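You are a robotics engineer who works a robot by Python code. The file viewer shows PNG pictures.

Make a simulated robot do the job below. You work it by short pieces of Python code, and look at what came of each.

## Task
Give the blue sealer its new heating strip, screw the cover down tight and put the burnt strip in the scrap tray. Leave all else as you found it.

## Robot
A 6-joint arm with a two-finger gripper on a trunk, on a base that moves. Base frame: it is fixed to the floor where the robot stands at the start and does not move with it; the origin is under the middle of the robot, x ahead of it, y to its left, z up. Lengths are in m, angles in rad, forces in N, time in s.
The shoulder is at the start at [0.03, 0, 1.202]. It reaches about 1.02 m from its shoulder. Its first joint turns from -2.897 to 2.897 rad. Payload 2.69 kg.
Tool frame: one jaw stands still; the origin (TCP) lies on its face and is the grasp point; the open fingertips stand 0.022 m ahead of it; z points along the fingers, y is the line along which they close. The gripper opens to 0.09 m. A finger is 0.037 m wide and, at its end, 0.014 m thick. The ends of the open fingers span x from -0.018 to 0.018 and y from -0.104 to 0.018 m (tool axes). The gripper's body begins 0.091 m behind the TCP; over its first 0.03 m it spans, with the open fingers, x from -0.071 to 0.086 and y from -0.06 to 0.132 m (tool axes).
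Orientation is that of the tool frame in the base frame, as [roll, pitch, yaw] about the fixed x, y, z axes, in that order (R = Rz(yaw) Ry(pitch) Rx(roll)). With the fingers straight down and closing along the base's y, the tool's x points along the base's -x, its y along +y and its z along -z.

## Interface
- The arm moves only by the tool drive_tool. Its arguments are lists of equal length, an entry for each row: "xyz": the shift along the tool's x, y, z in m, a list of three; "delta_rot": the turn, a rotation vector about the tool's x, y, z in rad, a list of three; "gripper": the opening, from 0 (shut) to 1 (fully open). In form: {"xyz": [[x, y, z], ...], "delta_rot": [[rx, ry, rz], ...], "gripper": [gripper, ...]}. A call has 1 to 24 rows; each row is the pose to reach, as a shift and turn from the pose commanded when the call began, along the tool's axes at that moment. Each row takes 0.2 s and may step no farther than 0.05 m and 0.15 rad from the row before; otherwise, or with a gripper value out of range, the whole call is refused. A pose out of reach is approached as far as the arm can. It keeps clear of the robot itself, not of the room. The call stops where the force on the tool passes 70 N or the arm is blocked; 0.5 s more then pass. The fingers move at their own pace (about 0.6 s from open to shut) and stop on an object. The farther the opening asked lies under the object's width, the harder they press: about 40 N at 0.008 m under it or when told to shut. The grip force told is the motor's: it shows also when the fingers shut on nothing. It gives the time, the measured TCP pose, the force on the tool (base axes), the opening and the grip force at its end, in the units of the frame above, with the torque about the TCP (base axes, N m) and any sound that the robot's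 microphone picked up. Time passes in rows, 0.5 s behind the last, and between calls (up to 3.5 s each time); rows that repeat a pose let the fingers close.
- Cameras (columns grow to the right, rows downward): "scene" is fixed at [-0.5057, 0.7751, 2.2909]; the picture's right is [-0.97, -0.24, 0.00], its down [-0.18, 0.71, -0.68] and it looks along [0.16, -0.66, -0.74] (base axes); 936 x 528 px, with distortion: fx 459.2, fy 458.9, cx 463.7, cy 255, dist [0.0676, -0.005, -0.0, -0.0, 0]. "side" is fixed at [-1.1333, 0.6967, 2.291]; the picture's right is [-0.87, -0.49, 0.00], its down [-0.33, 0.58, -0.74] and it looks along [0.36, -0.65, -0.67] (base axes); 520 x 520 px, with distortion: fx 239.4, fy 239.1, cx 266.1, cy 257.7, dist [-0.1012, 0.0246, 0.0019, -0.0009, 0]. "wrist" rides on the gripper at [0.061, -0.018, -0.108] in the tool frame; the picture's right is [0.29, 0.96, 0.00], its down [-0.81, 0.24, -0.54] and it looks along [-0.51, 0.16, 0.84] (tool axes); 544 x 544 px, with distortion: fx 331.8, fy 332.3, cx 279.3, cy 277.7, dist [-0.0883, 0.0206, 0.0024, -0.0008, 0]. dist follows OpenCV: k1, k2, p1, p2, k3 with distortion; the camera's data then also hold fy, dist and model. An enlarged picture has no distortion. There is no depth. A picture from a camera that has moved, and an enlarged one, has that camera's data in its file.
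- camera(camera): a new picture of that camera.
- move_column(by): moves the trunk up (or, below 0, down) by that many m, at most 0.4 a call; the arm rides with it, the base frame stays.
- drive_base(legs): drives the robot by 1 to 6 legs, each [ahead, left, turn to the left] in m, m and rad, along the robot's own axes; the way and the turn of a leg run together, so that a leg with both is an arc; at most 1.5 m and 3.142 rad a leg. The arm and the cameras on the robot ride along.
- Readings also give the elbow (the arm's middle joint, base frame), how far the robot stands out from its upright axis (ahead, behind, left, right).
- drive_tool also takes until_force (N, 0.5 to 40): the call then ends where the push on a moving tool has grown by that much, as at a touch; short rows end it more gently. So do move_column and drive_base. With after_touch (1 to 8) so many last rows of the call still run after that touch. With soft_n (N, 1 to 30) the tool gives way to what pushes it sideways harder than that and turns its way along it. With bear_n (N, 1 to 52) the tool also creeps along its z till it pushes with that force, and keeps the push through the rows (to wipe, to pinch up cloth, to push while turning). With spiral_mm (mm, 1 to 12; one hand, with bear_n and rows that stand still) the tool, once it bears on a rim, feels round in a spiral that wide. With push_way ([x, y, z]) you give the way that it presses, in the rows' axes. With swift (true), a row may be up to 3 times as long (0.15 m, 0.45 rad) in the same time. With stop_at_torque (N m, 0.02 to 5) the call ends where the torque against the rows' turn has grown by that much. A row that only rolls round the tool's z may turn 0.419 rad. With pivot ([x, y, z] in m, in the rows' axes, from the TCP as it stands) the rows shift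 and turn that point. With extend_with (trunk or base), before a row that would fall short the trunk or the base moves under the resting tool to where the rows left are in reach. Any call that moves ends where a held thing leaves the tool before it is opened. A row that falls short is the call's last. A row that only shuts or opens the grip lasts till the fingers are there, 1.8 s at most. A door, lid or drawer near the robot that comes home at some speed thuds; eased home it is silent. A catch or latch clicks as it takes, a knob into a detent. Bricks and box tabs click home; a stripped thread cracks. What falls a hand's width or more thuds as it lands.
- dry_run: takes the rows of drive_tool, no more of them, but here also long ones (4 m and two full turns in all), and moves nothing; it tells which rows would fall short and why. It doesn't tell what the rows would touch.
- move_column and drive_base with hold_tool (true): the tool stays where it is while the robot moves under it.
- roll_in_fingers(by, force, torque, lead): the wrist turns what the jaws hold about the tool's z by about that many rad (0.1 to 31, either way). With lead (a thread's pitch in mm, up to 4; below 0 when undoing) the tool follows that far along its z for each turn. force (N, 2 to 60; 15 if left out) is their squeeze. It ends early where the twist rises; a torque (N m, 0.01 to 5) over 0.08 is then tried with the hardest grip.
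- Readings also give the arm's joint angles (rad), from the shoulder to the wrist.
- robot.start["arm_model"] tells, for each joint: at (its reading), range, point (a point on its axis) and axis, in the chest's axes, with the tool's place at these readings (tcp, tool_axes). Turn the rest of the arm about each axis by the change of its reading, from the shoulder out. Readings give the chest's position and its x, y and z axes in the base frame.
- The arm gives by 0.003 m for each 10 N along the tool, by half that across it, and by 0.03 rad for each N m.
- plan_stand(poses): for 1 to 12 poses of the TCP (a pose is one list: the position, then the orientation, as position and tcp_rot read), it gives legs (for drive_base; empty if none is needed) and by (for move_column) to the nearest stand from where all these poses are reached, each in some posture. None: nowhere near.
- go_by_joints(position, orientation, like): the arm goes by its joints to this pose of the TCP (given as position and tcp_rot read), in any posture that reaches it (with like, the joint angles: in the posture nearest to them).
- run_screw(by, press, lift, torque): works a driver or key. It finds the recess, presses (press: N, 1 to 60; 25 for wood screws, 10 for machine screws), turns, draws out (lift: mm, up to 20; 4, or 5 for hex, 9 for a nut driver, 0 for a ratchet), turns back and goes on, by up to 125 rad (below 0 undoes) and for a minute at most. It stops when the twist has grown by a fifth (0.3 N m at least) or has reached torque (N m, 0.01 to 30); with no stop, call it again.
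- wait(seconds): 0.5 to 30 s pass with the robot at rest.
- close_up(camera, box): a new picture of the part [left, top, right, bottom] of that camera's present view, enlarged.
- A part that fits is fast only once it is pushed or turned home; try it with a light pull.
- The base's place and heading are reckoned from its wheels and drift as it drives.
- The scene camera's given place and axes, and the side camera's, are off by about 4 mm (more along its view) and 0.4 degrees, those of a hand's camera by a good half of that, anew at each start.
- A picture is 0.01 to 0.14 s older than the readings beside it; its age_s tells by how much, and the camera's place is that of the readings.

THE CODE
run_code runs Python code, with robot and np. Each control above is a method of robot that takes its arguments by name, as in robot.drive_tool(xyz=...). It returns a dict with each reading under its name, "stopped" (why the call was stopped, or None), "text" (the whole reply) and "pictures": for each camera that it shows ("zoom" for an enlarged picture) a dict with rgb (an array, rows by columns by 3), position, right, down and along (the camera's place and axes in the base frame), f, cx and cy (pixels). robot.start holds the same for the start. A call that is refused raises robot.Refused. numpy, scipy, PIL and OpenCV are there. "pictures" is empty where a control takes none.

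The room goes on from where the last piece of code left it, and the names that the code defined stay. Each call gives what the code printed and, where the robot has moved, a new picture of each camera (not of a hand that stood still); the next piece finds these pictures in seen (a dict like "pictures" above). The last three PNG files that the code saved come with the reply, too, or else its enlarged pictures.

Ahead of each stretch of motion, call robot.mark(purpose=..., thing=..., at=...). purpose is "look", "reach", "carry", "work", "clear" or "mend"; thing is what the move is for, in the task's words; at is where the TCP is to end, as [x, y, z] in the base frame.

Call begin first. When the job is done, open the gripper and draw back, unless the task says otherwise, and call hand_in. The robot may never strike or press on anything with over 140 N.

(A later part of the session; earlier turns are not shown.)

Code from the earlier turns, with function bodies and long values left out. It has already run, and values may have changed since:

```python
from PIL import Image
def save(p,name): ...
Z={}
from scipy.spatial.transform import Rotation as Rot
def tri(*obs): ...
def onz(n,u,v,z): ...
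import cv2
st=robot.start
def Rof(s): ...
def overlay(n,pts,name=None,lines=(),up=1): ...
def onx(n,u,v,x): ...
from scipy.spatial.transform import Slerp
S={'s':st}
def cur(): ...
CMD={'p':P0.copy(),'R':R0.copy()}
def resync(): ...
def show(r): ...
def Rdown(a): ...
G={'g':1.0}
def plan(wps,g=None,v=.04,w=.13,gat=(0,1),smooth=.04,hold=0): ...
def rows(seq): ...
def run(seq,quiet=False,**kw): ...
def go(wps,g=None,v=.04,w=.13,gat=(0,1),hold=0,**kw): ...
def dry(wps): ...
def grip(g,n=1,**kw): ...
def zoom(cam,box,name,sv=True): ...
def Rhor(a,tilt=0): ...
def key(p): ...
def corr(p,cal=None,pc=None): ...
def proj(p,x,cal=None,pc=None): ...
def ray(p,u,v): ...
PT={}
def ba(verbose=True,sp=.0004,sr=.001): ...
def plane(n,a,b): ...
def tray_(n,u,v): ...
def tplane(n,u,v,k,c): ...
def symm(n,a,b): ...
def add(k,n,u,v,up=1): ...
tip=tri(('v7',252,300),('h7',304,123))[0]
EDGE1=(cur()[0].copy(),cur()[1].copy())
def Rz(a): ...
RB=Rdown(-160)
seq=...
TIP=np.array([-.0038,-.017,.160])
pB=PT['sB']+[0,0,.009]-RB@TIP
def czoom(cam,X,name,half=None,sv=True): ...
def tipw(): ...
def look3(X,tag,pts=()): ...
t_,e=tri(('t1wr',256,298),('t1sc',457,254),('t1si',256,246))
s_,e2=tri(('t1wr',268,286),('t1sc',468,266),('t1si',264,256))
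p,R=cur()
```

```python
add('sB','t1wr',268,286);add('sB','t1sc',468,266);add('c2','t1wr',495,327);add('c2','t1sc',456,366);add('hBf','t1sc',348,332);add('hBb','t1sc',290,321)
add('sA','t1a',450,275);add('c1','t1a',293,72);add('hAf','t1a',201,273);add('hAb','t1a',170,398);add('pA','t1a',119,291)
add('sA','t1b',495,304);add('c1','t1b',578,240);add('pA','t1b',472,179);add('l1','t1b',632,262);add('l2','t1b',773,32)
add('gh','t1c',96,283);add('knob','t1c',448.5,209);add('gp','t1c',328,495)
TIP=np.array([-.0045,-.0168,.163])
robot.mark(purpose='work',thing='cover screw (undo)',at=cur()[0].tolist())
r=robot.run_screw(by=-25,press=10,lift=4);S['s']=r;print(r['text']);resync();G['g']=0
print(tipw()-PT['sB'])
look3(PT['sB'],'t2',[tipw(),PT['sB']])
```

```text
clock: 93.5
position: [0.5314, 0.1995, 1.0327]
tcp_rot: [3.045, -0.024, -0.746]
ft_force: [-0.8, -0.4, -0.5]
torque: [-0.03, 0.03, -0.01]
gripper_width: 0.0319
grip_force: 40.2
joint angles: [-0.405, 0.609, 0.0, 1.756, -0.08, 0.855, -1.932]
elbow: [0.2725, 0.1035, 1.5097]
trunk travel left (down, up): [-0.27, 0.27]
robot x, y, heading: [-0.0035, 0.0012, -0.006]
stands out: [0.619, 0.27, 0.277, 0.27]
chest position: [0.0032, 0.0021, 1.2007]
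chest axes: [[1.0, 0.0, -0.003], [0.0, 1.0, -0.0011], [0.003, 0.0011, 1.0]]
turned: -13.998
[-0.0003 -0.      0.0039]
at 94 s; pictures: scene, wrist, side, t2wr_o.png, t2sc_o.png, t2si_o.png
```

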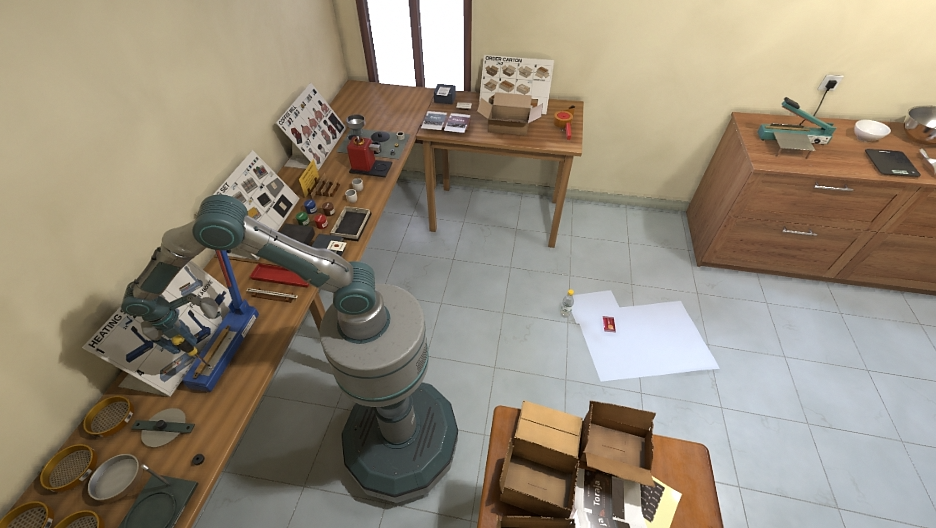

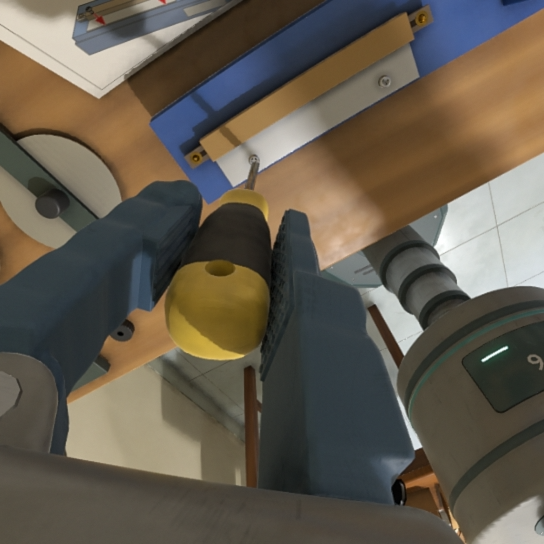

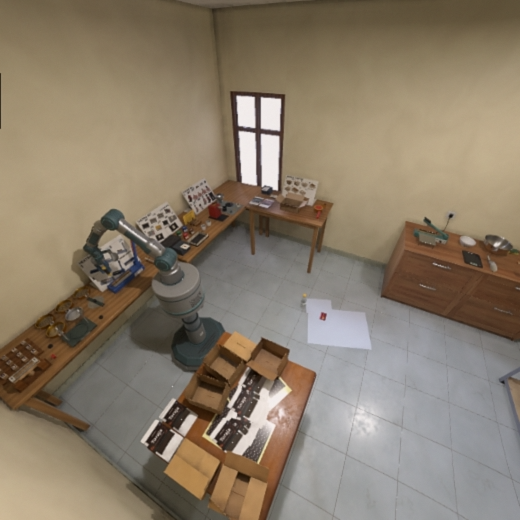

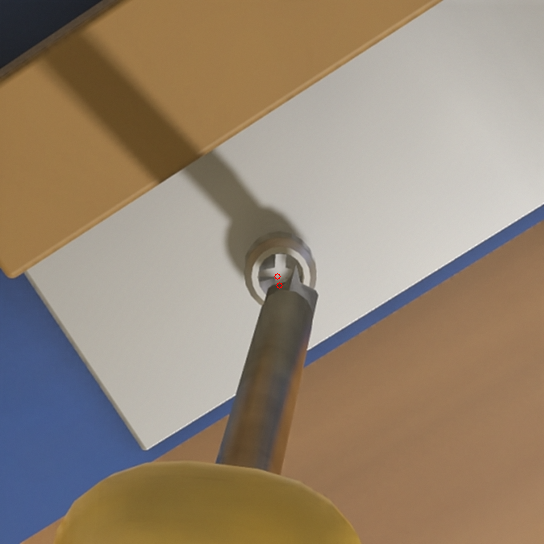

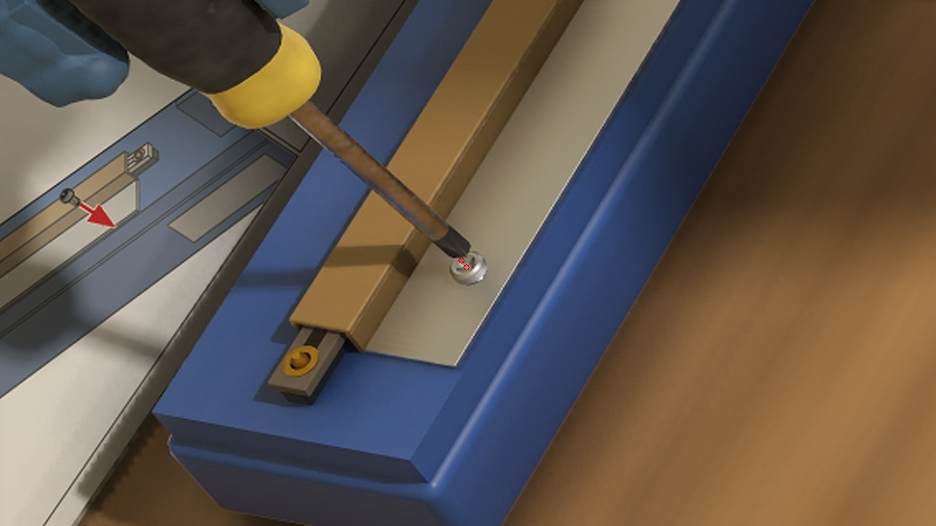

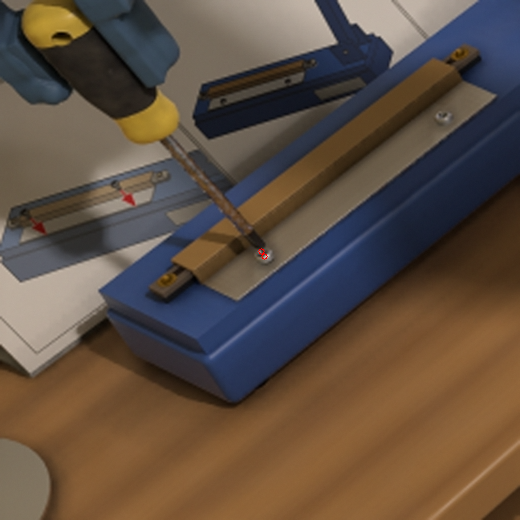

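```python
zoom('wrist',[365,0,455,90],'t2a');zoom('wrist',[165,115,255,205],'t2b');zoom('wrist',[120,120,360,360],'t2c')
print(tplane('t2wr',291,280,2,.163),tplane('t2wr',291,297,2,.153),tplane('t2wr',249,466,2,.08))
print(tplane('t1wr',256,298,2,.163),tplane('t1wr',247,315,2,.153),tplane('t1wr',210,481,2,.08))
p,R=cur();t_,e=tri(('t2wr',291,280),('t2sc',466,257),('t2si',264,249));print(R.T@(t_-p),e)
```

```text
[-0.0035 -0.0155  0.163 ] [-0.0029 -0.0151  0.153 ] [-0.0003 -0.0154  0.08  ]
[-0.0051 -0.017   0.163 ] [-0.0049 -0.0176  0.153 ] [-0.0016 -0.0173  0.08  ]
[-0.0036 -0.0155  0.1633] [0.0001, 0.0005, 0.0004]
at 94 s; pictures: t2a.png, t2b.png, t2c.png
```

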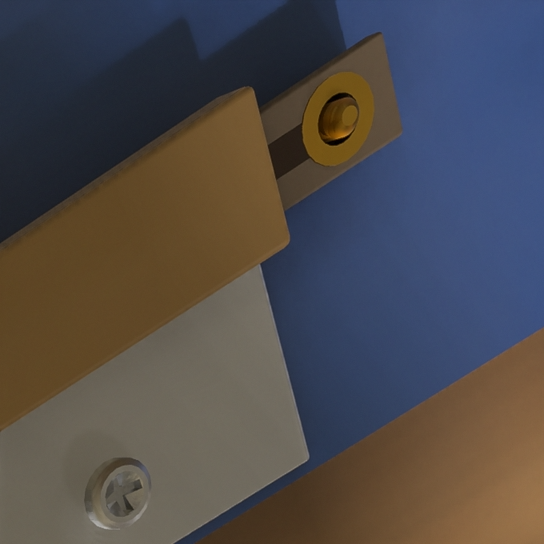

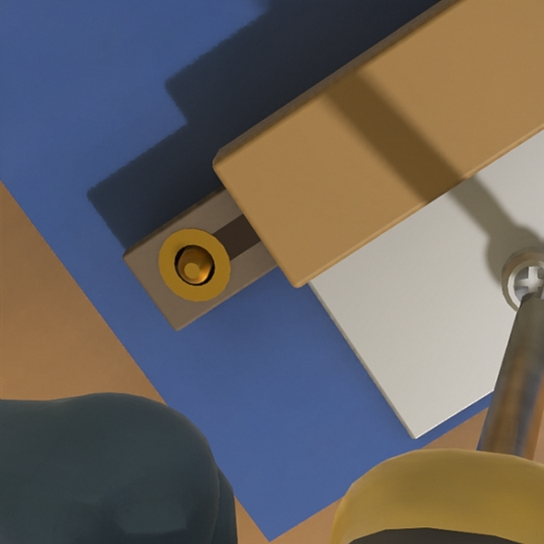

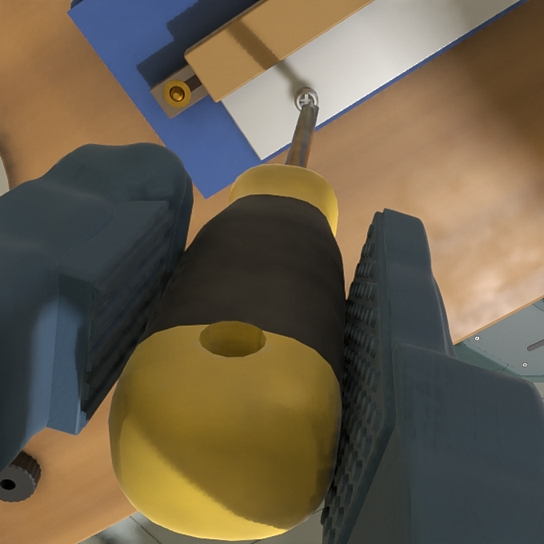

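```python
add('sA','t2a',124,492);add('c1','t2a',309,460);add('pA','t2a',338.5,118.5);add('hAf','t2a',290,242);add('hAb','t2a',251,86)
add('pB','t2b',195,265);add('pB','t1sc',301,361);add('pB','v7a',313,358,2);add('pB','s1',344,392)
add('c2','t2b',415,439);add('hBf','t2b',298,288);add('hBb','t2b',213,164);add('top','t2b',271,541);add('top','t1sc',411,461)
add('ptA','t2a',350,114);add('ptA','t1a',106,291);add('ptA','v7b',523,431,2)
add('ptB','t2b',192,270);add('ptB','v7a',320,307,2)
ba()
def rollseq(tip0,tip1,a0,a1,step=23.,g=0,tip=None):
    tip=TIP if tip is None else tip
    n=int(np.ceil(abs(a1-a0)/step+1));sp=np.ones(n);sp[0]=sp[-1]=.5;t=np.cumsum(sp)/sp.sum()
    return [(np.array(tip0)+(np.array(tip1)-tip0)*s-Rdown(a0+(a1-a0)*s)@tip,Rdown(a0+(a1-a0)*s),g) for s in t]
def head(R): return np.degrees(np.arctan2(R[1,0],R[0,0]))
a0=head(CMD['R']);T=PT['sB']+[0,0,.007]
t0=tipw();seq=[((t0+T)/2-Slerp([0,1],Rot.from_matrix([CMD['R'],Rdown(a0)]))(.5).as_matrix()@TIP,Slerp([0,1],Rot.from_matrix([CMD['R'],Rdown(a0)]))(.5).as_matrix(),0),(T-Rdown(a0)@TIP,Rdown(a0),0)]+rollseq(T,T,a0,a0-270)
try:
    r=run(seq)
    print(a0,tipw()-PT['sB']);look3(PT['sB'],'t3',[tipw(),PT['sB']])
except robot.Refused as e: print(e)
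```

```text
sA [0.5397 0.08   0.8649] sd [0.0003 0.0004 0.0006] res [1.5, 0.6, 1.3, 1.4, 1.1, 1.1, 1.0, 1.2, 0.5]
sB [0.5323 0.2002 0.8651] sd [0.0004 0.0003 0.0005] res [1.1, 1.3, 1.3, 0.9, 0.6, 1.6, 1.2, 0.9]
c1 [0.5304 0.0519 0.8611] sd [0.0003 0.0004 0.0006] res [0.2, 1.2, 0.3, 0.7, 1.2, 0.7, 0.7, 1.1]
hAf [0.559  0.0535 0.8714] sd [0.0004 0.0004 0.0006] res [0.6, 0.8, 1.4, 1.2, 0.5, 0.1]
hAb [0.5775 0.0547 0.8715] sd [0.0004 0.0004 0.0006] res [1.1, 1.1, 2.7, 0.7, 0.7]
hBf [0.5481 0.229  0.8711] sd [0.0004 0.0003 0.0005] res [1.1, 2.8, 2.4, 1.0, 1.6]
hBb [0.5667 0.23   0.8714] sd [0.0004 0.0003 0.0005] res [0.7, 1.9, 2.5, 1.0, 1.4]
tip [0.4628 0.21   0.8062] sd [0.0008 0.0005 0.0014] res [0.4, 0.2, 0.5, 0.8]
gh [0.5031 0.3831 0.815 ] sd [0.0005 0.0004 0.0005] res [0.7, 0.4, 1.2, 0.8, 1.5]
eN [ 0.433  -0.1713  0.8216] sd [0.0008 0.0007 0.0011] res [0.9, 1.1]
hinge [ 0.547  -0.0449  0.8871] sd [0.0005 0.0007 0.0007] res [1.3, 0.1, 1.0, 0.6]
pA [0.5689 0.0438 0.8697] sd [0.0004 0.0005 0.0006] res [1.5, 0.6, 0.2, 1.1, 0.3]
knob [0.4132 0.4589 0.8158] sd [0.0005 0.0006 0.0008] res [0.4, 0.5, 0.9, 0.4]
gp [0.5092 0.5268 0.8192] sd [0.0006 0.0008 0.0008] res [1.0, 0.3, 1.5]
hole [0.442  0.3992 0.834 ] sd [0.0005 0.0006 0.0008] res [1.2, 2.3, 1.1]
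c2 [0.5197 0.227  0.8608] sd [0.0003 0.0003 0.0005] res [1.1, 0.5, 1.5, 1.3, 0.5, 1.0]
top [0.5157 0.2552 0.8588] sd [0.0004 0.0003 0.0005] res [0.5, 0.6, 0.7, 0.7]
l1 [0.5253 0.0442 0.8391] sd [0.0004 0.0005 0.0006] res [0.7, 0.8, 1.4, 0.7, 1.4]
l2 [ 0.5305 -0.0453  0.8389] sd [0.0005 0.0006 0.0006] res [0.6, 1.2, 1.0, 0.4]
pB [0.5569 0.2398 0.8693] sd [0.0004 0.0003 0.0005] res [0.6, 0.7, 0.4, 1.4]
ptA [0.5689 0.0437 0.8726] sd [0.0004 0.0004 0.0006] res [0.2, 0.3, 0.9]
ptB [0.557  0.2399 0.8726] sd [0.0004 0.0003 0.0005] res [0.3, 0.3]
{'scene': array([ 0.0016, -0.0019, -0.0038,  0.0074, -0.0026,  0.0012]), 'side': array([ 0.0009,  0.0009, -0.0027, -0.0044,  0.0024, -0.0024]), 'wrist': array([ 0.0018,  0.001 , -0.0048, -0.0013,  0.0008,  0.0048])} sd wrist [0.0004 0.0006 0.0007 0.0015 0.001  0.0012] cost 43.134219479923274
[ 0.2381 -0.4095  1.0211] [ 0.      0.      0.     -0.     -0.0001  0.0001]
[0.3472 0.3543 0.8294] [-0.0002 -0.0001  0.      0.0004  0.0001 -0.0002]
[0.4319 0.3437 0.8946] [ 0.0004  0.      0.      0.     -0.0002 -0.0001]
[0.4394 0.2121 0.9685] [ 0.0004 -0.0002  0.0002  0.0003 -0.0003 -0.0002]
[0.5225 0.2135 1.0345] [-0.0007  0.0002 -0.0007 -0.0002  0.0006  0.0001]
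[0.5314 0.1995 1.0327] [-0.      0.      0.0002 -0.     -0.0001  0.0001]
row 3 steps farther than a row can; nothing moved
at 94 s; pictures: scene, wrist, side
```

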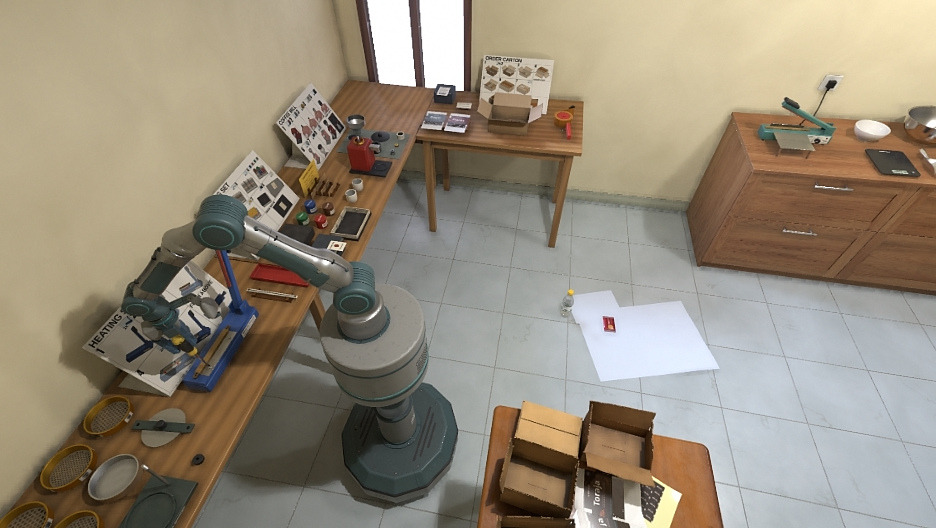

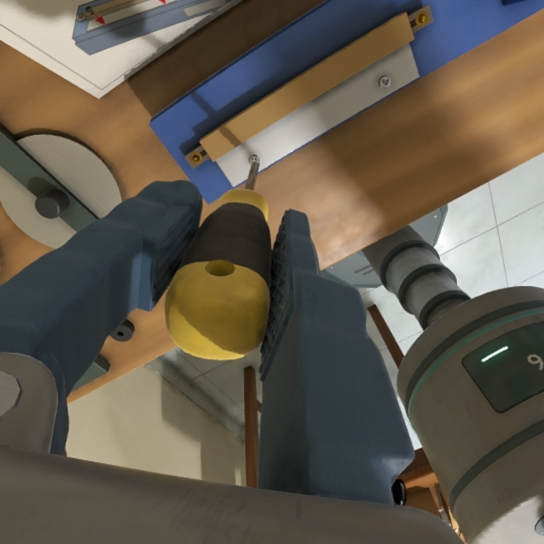

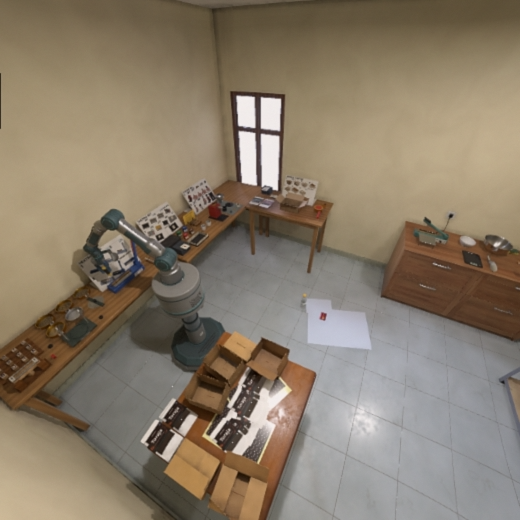

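```python
p,R=cur();t_,e=tri(('t2wr',291,280),('t2sc',466,257),('t2si',264,249));TIP=R.T@(t_-p);print(TIP,e)
r=run([((t0+T)/2-Slerp([0,1],Rot.from_matrix([CMD['R'],Rdown(a0)]))(.5).as_matrix()@TIP,Slerp([0,1],Rot.from_matrix([CMD['R'],Rdown(a0)]))(.5).as_matrix(),0),(T-Rdown(a0)@TIP,Rdown(a0),0)])
print(tipw()-T)
def runp(seq,piv,quiet=False,**kw):
    p,R=CMD['p'],CMD['R'];d=rows(seq)
    d['xyz']=[np.round(R.T@(a+b@piv-p-R@piv),6).tolist() for a,b,_ in seq];d['delta_rot']=np.round(d['delta_rot'],7).tolist()
    r=robot.drive_tool(**d,pivot=list(map(float,piv)),**kw);S['s']=r;G['g']=seq[-1][2]
    CMD['p'],CMD['R']=seq[-1][0].copy(),seq[-1][1].copy()
    if r['stopped']: resync()
    if not quiet: show(r)
    return r
try:
    r=runp(rollseq(T,T,a0,a0-270),TIP)
    print(a0,tipw()-T);look3(PT['sB'],'t3',[tipw(),PT['sB']])
except robot.Refused as e: print(e)
```

```text
[-0.0033 -0.0156  0.1627] [0.0003, 0.0003, 0.0005]
t 94.4 pos [0.5249 0.1856 1.0342] rot [ 3.142 -0.004 -0.75 ] F [0.5, 0.4, -1.5] T [-0.02, 0.05, 0.0] w 0.0319 gf 39.8 q [-0.361  0.55   0.     1.861 -0.005  0.728 -2.03 ] stopped None
   joints allow a turn about the tool's z of : [5.061, -0.873]
  err [ 0.0007 -0.0009 -0.0006] [-0.0024 -0.0032 -0.004 ]
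[ 0.0013 -0.0013 -0.0006]
row 1 steps farther than a row can; nothing moved
at 94 s; pictures: scene, wrist, side
```

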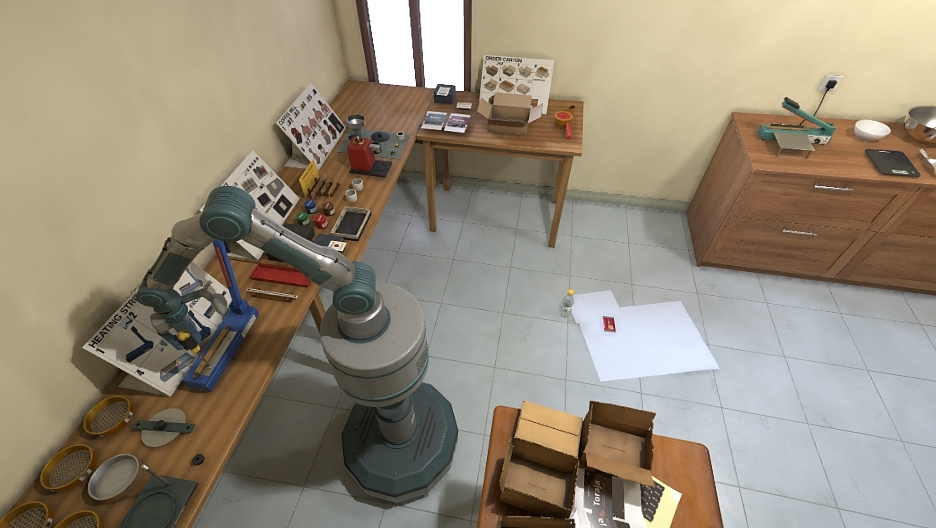

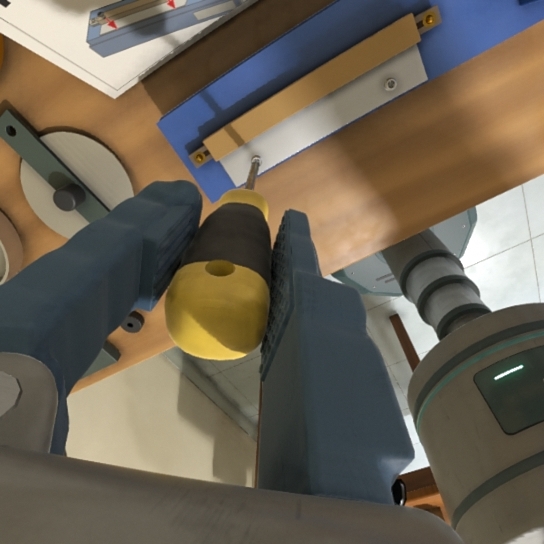

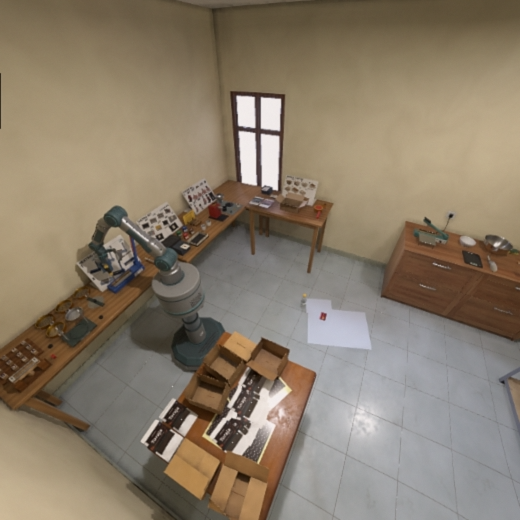

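```python
try:
    r=run(rollseq(T,T,a0,a0-270,step=20),swift=True)
    print(a0,tipw()-T);look3(PT['sB'],'t3',[tipw(),PT['sB']])
except robot.Refused as e: print(e)
```

```text
t 97.8 pos [0.5455 0.1916 1.0334] rot [-3.139  0.005  0.826] F [0.1, 0.3, -0.9] T [0.01, -0.01, -0.03] w 0.0319 gf 39.7 q [-0.356  0.59   0.     1.782  0.     0.77   2.672] stopped None
   joints allow a turn about the tool's z of : [0.349, -5.585]
  err [-0.0005 -0.0004 -0.0014] [-0.0019  0.0053  0.0012]
-42.742651516759416 [-0.0014 -0.0007 -0.0014]
at 98 s; pictures: scene, wrist, side, t3wr_o.png, t3sc_o.png, t3si_o.png
```

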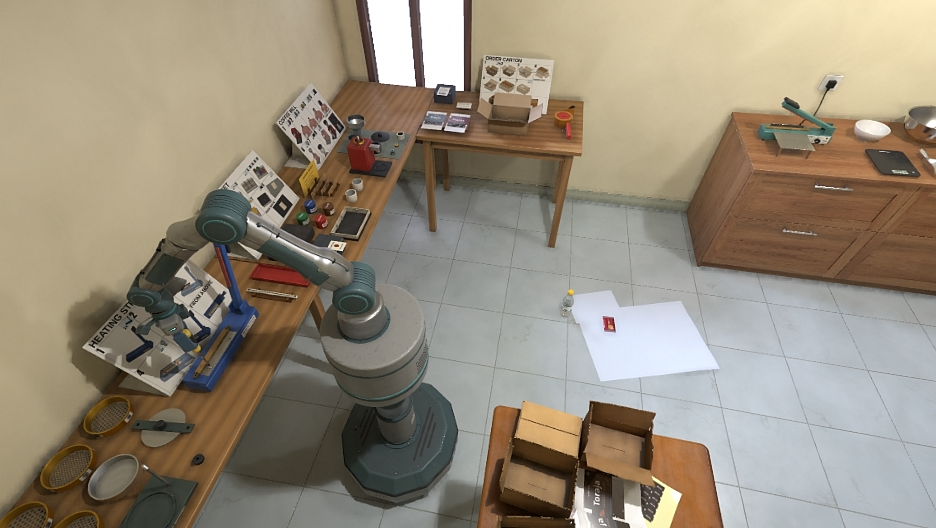

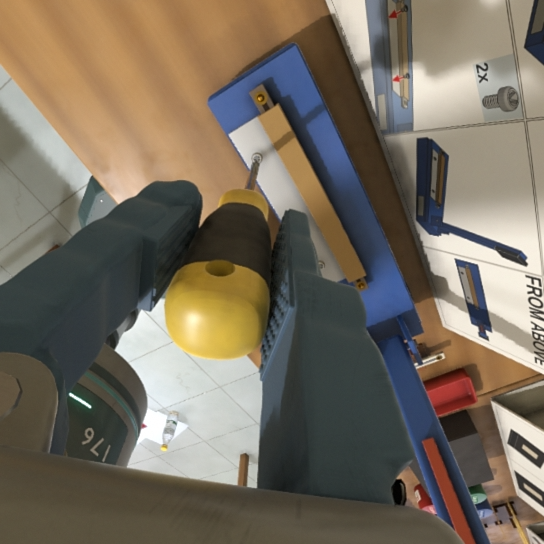

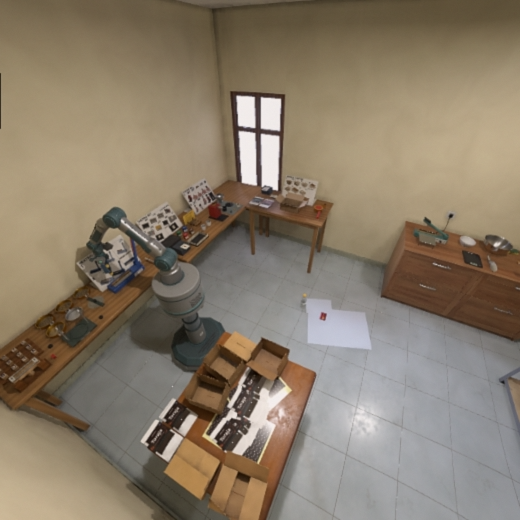

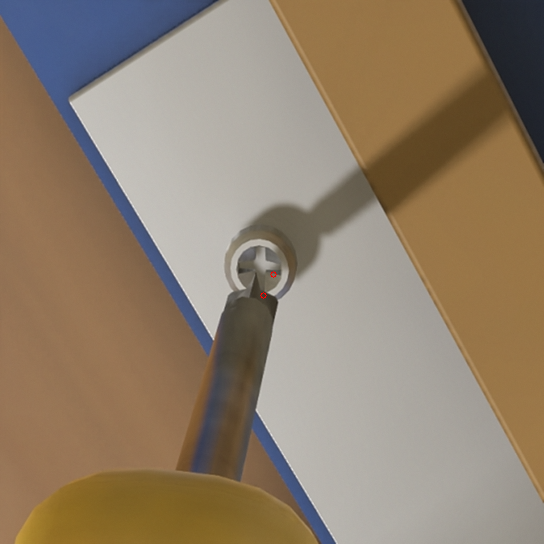

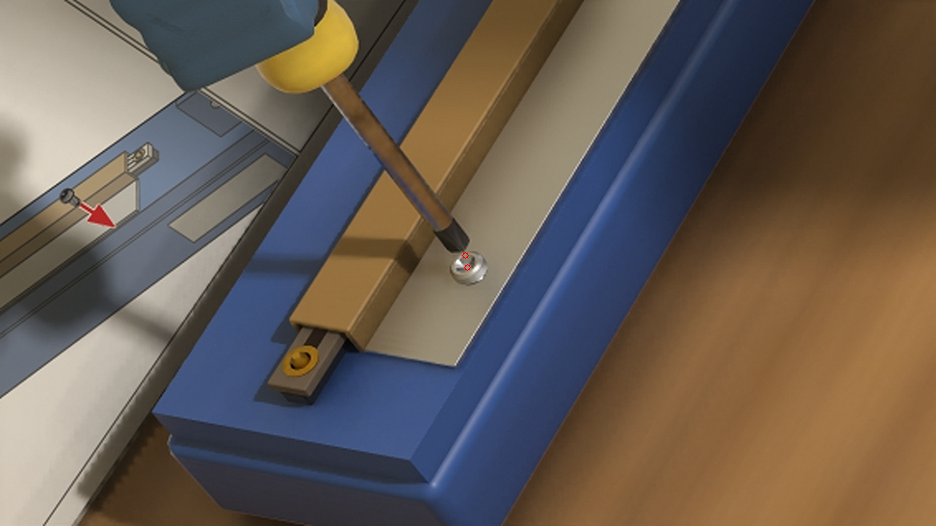

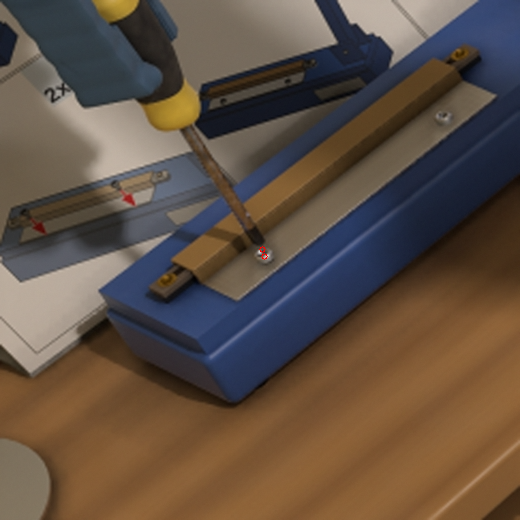

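```python
def tipcmd(): return CMD['p']+CMD['R']@TIP
def press_down(dz,f=3,step=.0015):
    p0,R0_=CMD['p'].copy(),CMD['R'].copy();m0=cur()[0]
    n=int(np.ceil(dz/step));seq=[(p0-[0,0,dz*(i+1)/n],R0_,G['g']) for i in range(n)]
    r=robot.drive_tool(**rows(seq),until_force=f);S['s']=r
    if r['stopped']: CMD['p']=p0+[0,0,cur()[0][2]-m0[2]-.0003*max(r['ft_force'][2],0)]
    else: CMD['p']=seq[-1][0]
    show(r);return r
r=press_down(.0105,3)
print(tipw()-PT['sB'],tipcmd()-PT['sB']);look3(PT['sB'],'t4')
```

```text
t 99.9 pos [0.5465 0.192  1.0263] rot [-3.138  0.005  0.828] F [-0.2, 0.4, -0.2] T [0.0, 0.01, -0.04] w 0.0319 gf 39.9 q [-0.356  0.606  0.     1.78   0.     0.757  2.67 ] stopped stopped in row 7: the force on the tool changed by as much as was asked; the commanded pose now lies on the row's line, as far along as the tool got
   joints allow a turn about the tool's z of : [0.349, -5.585]
   stopped in row 7 : the force on the tool changed by as much as was asked; the commanded pose now lies on the row's line, as far along as the tool got
[-0.0005 -0.0002 -0.0015] [ 0.      0.     -0.0001]
at 100 s; pictures: scene, wrist, side, t4wr_o.png, t4sc_o.png, t4si_o.png
```

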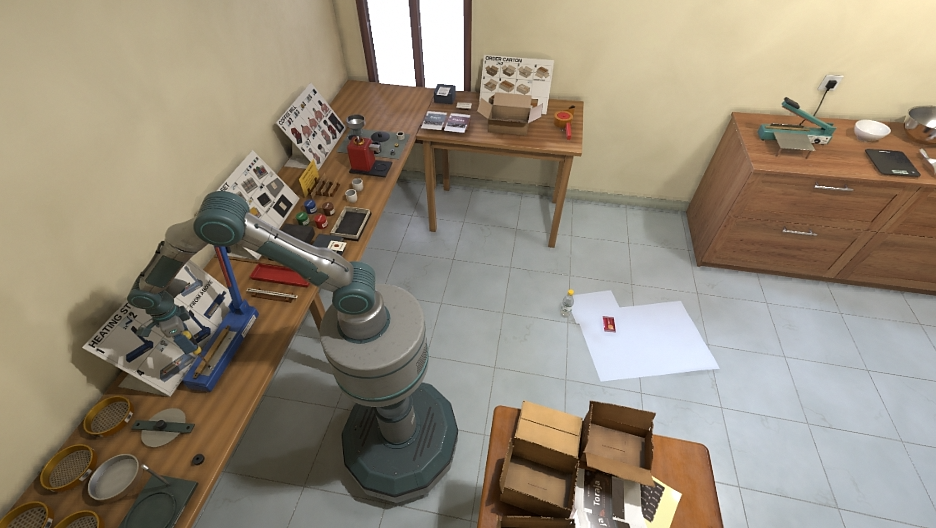

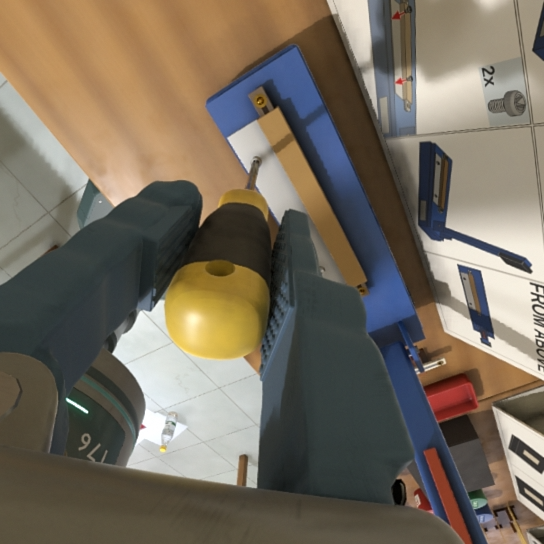

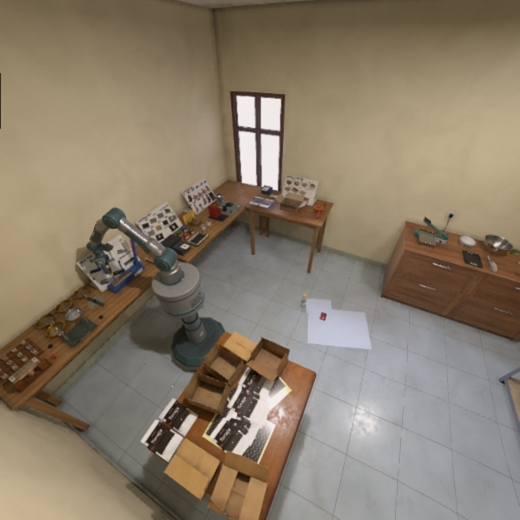

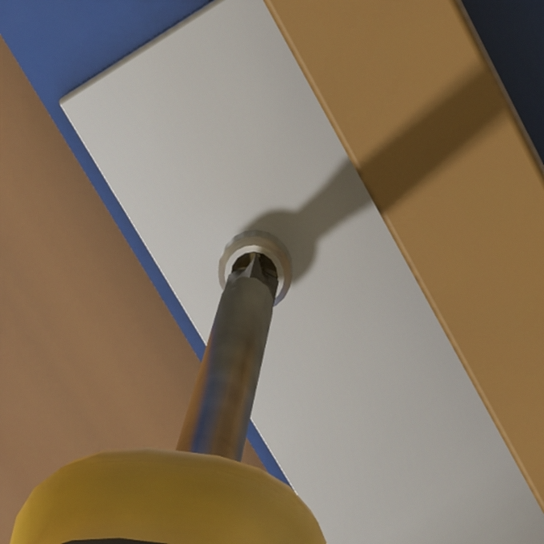

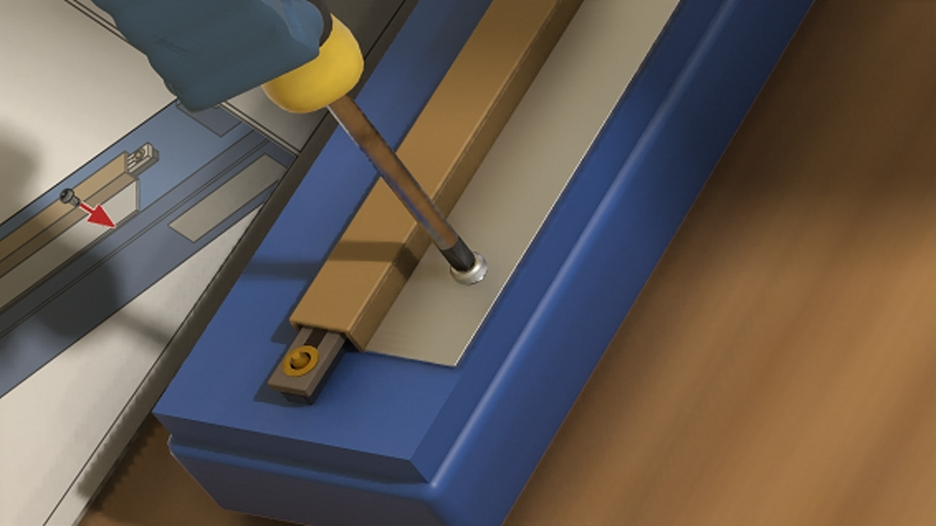

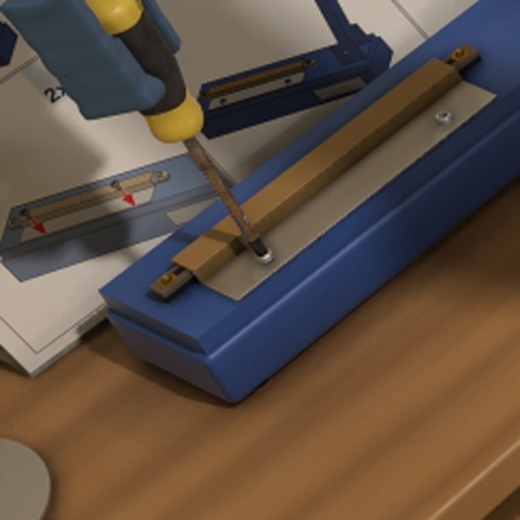

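```python
Tc=tipcmd()-[0,0,.002]
r=run([(Tc-CMD['R']@TIP,CMD['R'],0)]+rollseq(Tc,Tc+[0,0,.0005],a0-270,a0,step=15),swift=True)
print(tipw()-PT['sB'],tipcmd()-PT['sB']);look3(PT['sB'],'t5')
```

```text
t 104.3 pos [0.5232 0.1882 1.0271] rot [-3.139 -0.001 -0.748] F [-1.1, -0.5, 5.7] T [0.2, 0.14, 0.01] w 0.0316 gf 39.7 q [-0.363  0.56   0.     1.869  0.003  0.707 -2.033] stopped None
   joints allow a turn about the tool's z of : [5.061, -0.873]
  err [-0.001   0.0017  0.0009] [ 0.0012 -0.0025 -0.002 ]
[-0.0005  0.0019 -0.0007] [ 0.      0.     -0.0016]
at 104 s; pictures: scene, wrist, side, t5wr_o.png, t5sc_o.png, t5si_o.png
```

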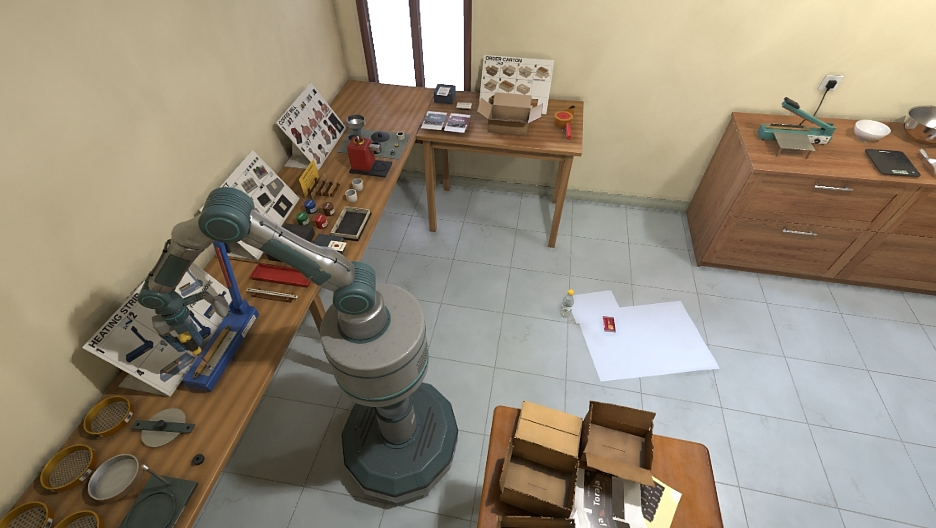

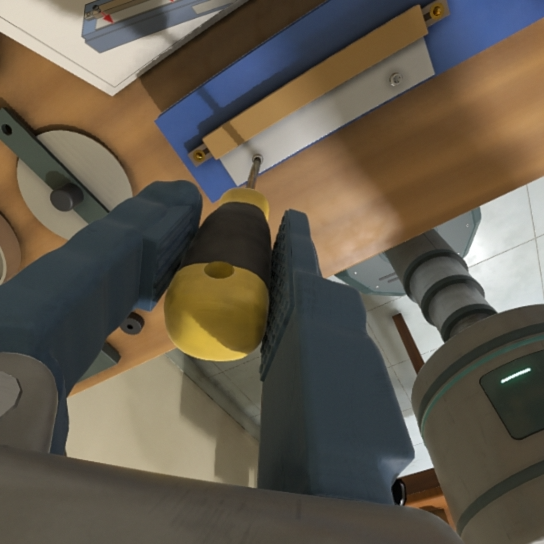

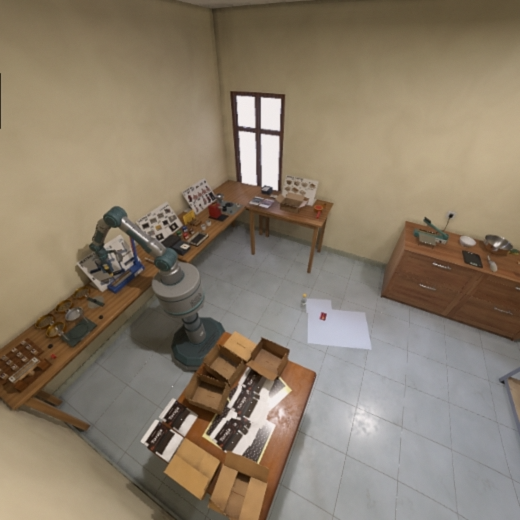

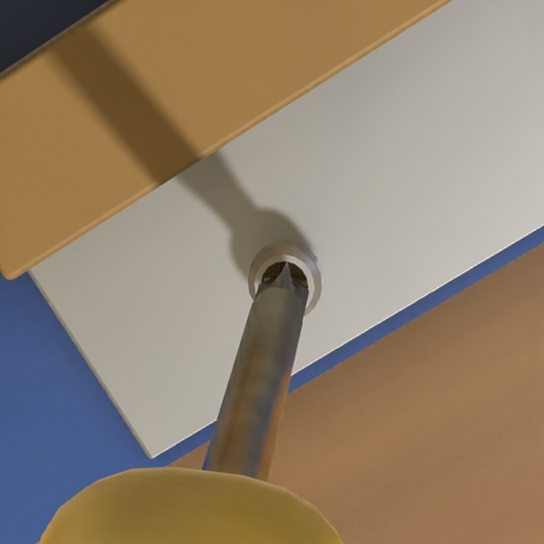

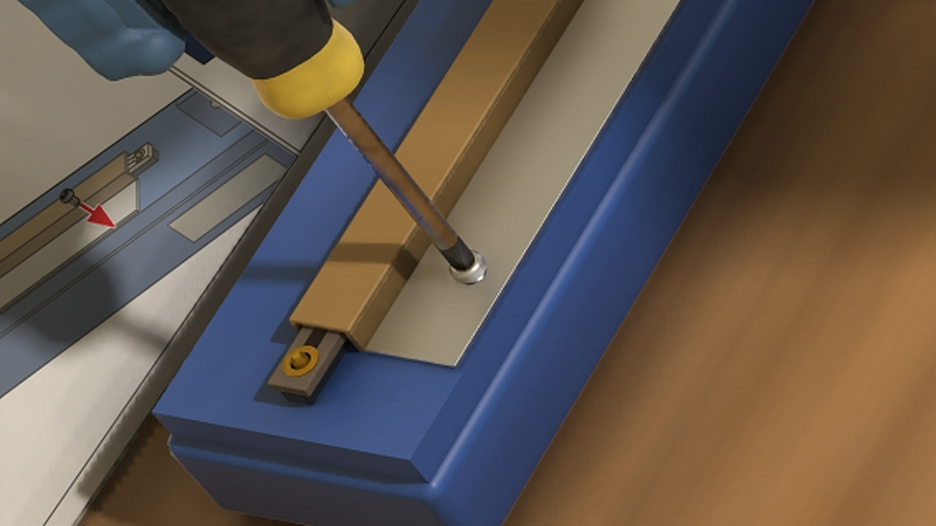

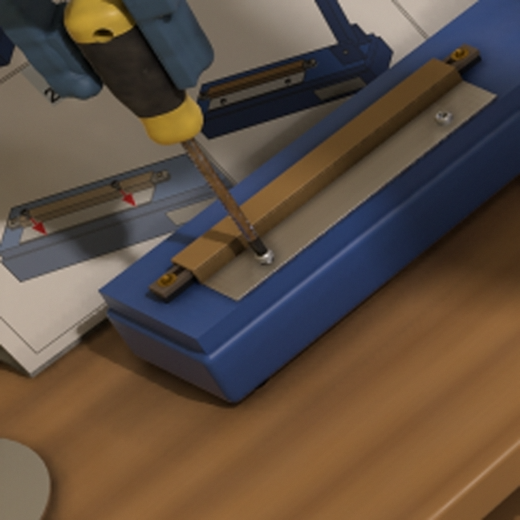

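```python
def crop(n,X,h=50,up=3):
    u,v=proj(n,X);im=Z[n]['rgb'];M=np.array([[up,0,up*(h-u)],[0,up,up*(h-v)]]);return cv2.warpAffine(im,M,(2*h*up,2*h*up),flags=cv2.INTER_CUBIC)
LOG=[]
def snap(X):
    czoom('scene',X,'ks',sv=False);czoom('wrist',X,'kw',sv=False)
    LOG.append(np.vstack([crop('ks',X+np.array([0,0,.004]),33,4),crop('kw',X+np.array([0,0,.004]),66,2)]))
def montage(n,name='m.png'):
    L=LOG[-n:];L=L+[np.zeros_like(L[0])]*((-len(L))%4 if len(L)>4 else 0)
    Image.fromarray(np.vstack([np.hstack(L[i:i+4]) for i in range(0,len(L),4)])).save(name)
def brief(r,X): print(r['clock'],'F',r['ft_force'],'T',r['torque'],'tip',(tipw()-X)*1000,'cmd',(tipcmd()-X)*1000,r['stopped'] or '',r.get('sound',''),[k for k in r if k not in st and 'joints allow' not in k])
def back(X,aE,aS,lift=.0075,dxy=(0,0)):
    T0=tipcmd();T1=T0+[0,0,lift]
    r=run([(T0+[0,0,lift*.5]-CMD['R']@TIP,CMD['R'],0),(T1-CMD['R']@TIP,CMD['R'],0)]+rollseq(T1,T1+[dxy[0],dxy[1],0],aE,aS,step=22),swift=True,quiet=True);brief(r,X);snap(X);return r
def fwd(X,aS,aE,down=.0075,rise=.000525,step=17,**kw):
    T0=tipcmd();T1=T0-[0,0,down]
    r=run([(T0-[0,0,down*s]-CMD['R']@TIP,CMD['R'],0) for s in (.4,.75,1)]+rollseq(T1,T1+[0,0,rise],aS,aE,step=step),swift=True,quiet=True,**kw);brief(r,X);snap(X);return r
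XB=PT['sB'].copy();XA=PT['sA'].copy()
for i in range(3):
    r=back(XB,a0,a0-270)
    if r['stopped']:break
    r=fwd(XB,a0-270,a0)
    if r['stopped'] or not 1.5<r['ft_force'][2]<12:break
montage(6)
```

```text
108.0 F [0.4, -0.5, -0.4] T [0.02, -0.01, 0.01] tip [ 0.062  -0.5424  3.5998] cmd [0.  0.  5.9]   []
112.5 F [-2.3, -0.3, 12.5] T [0.14, 0.37, 0.05] tip [-1.9845  1.8645  1.8373] cmd [ 0.     0.    -1.075]   []
at 113 s; pictures: scene, wrist, side, m.png
```

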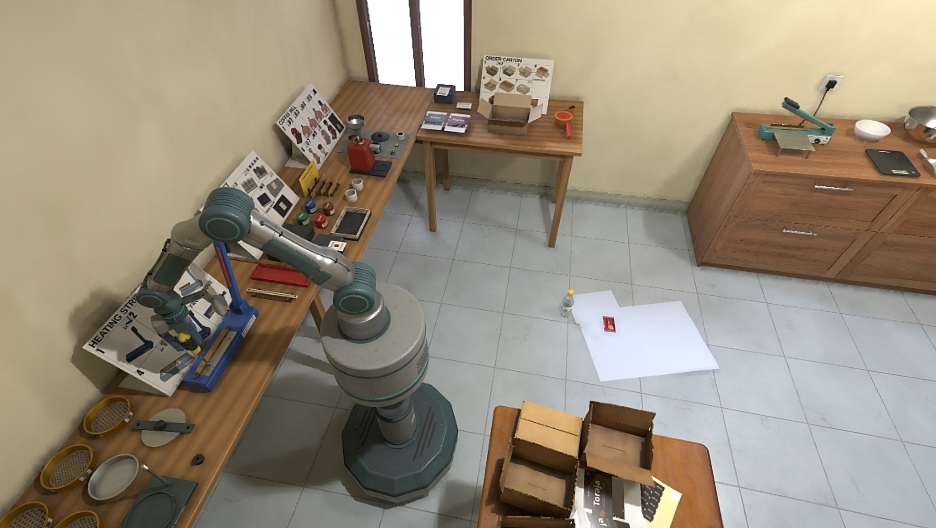

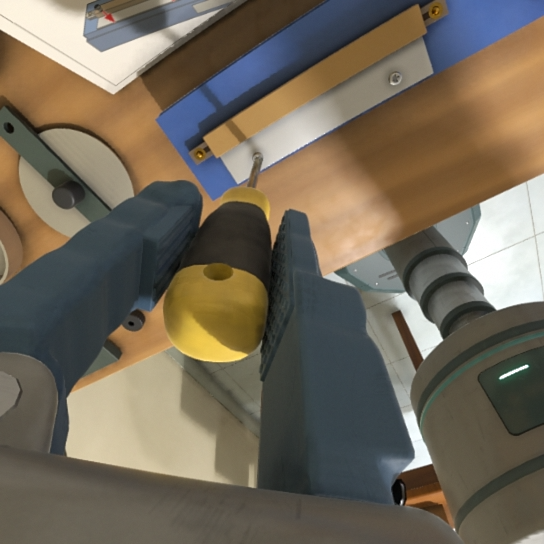

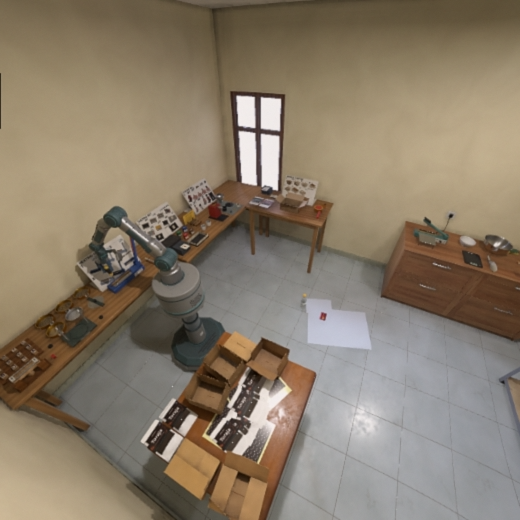

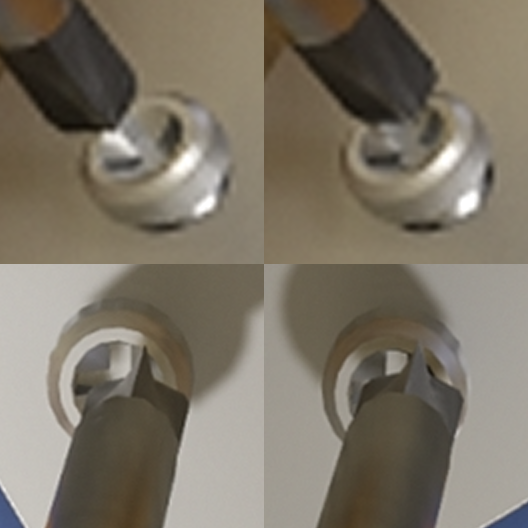

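```python
r=back(XB,a0,a0-270,lift=.0085)
def pics(X,tag='k'):
    zoom('wrist',[215,120,305,210],tag+'w');czoom('scene',X,tag+'s');czoom('side',X,tag+'d')
pics(XB,'u1')
```

```text
116.2 F [-0.2, -0.1, -0.2] T [-0.04, -0.03, -0.02] tip [0.4995 0.0114 5.3696] cmd [0.    0.    7.425]   []
at 116 s; pictures: scene, wrist, side, u1w.png, u1s.png, u1d.png
```

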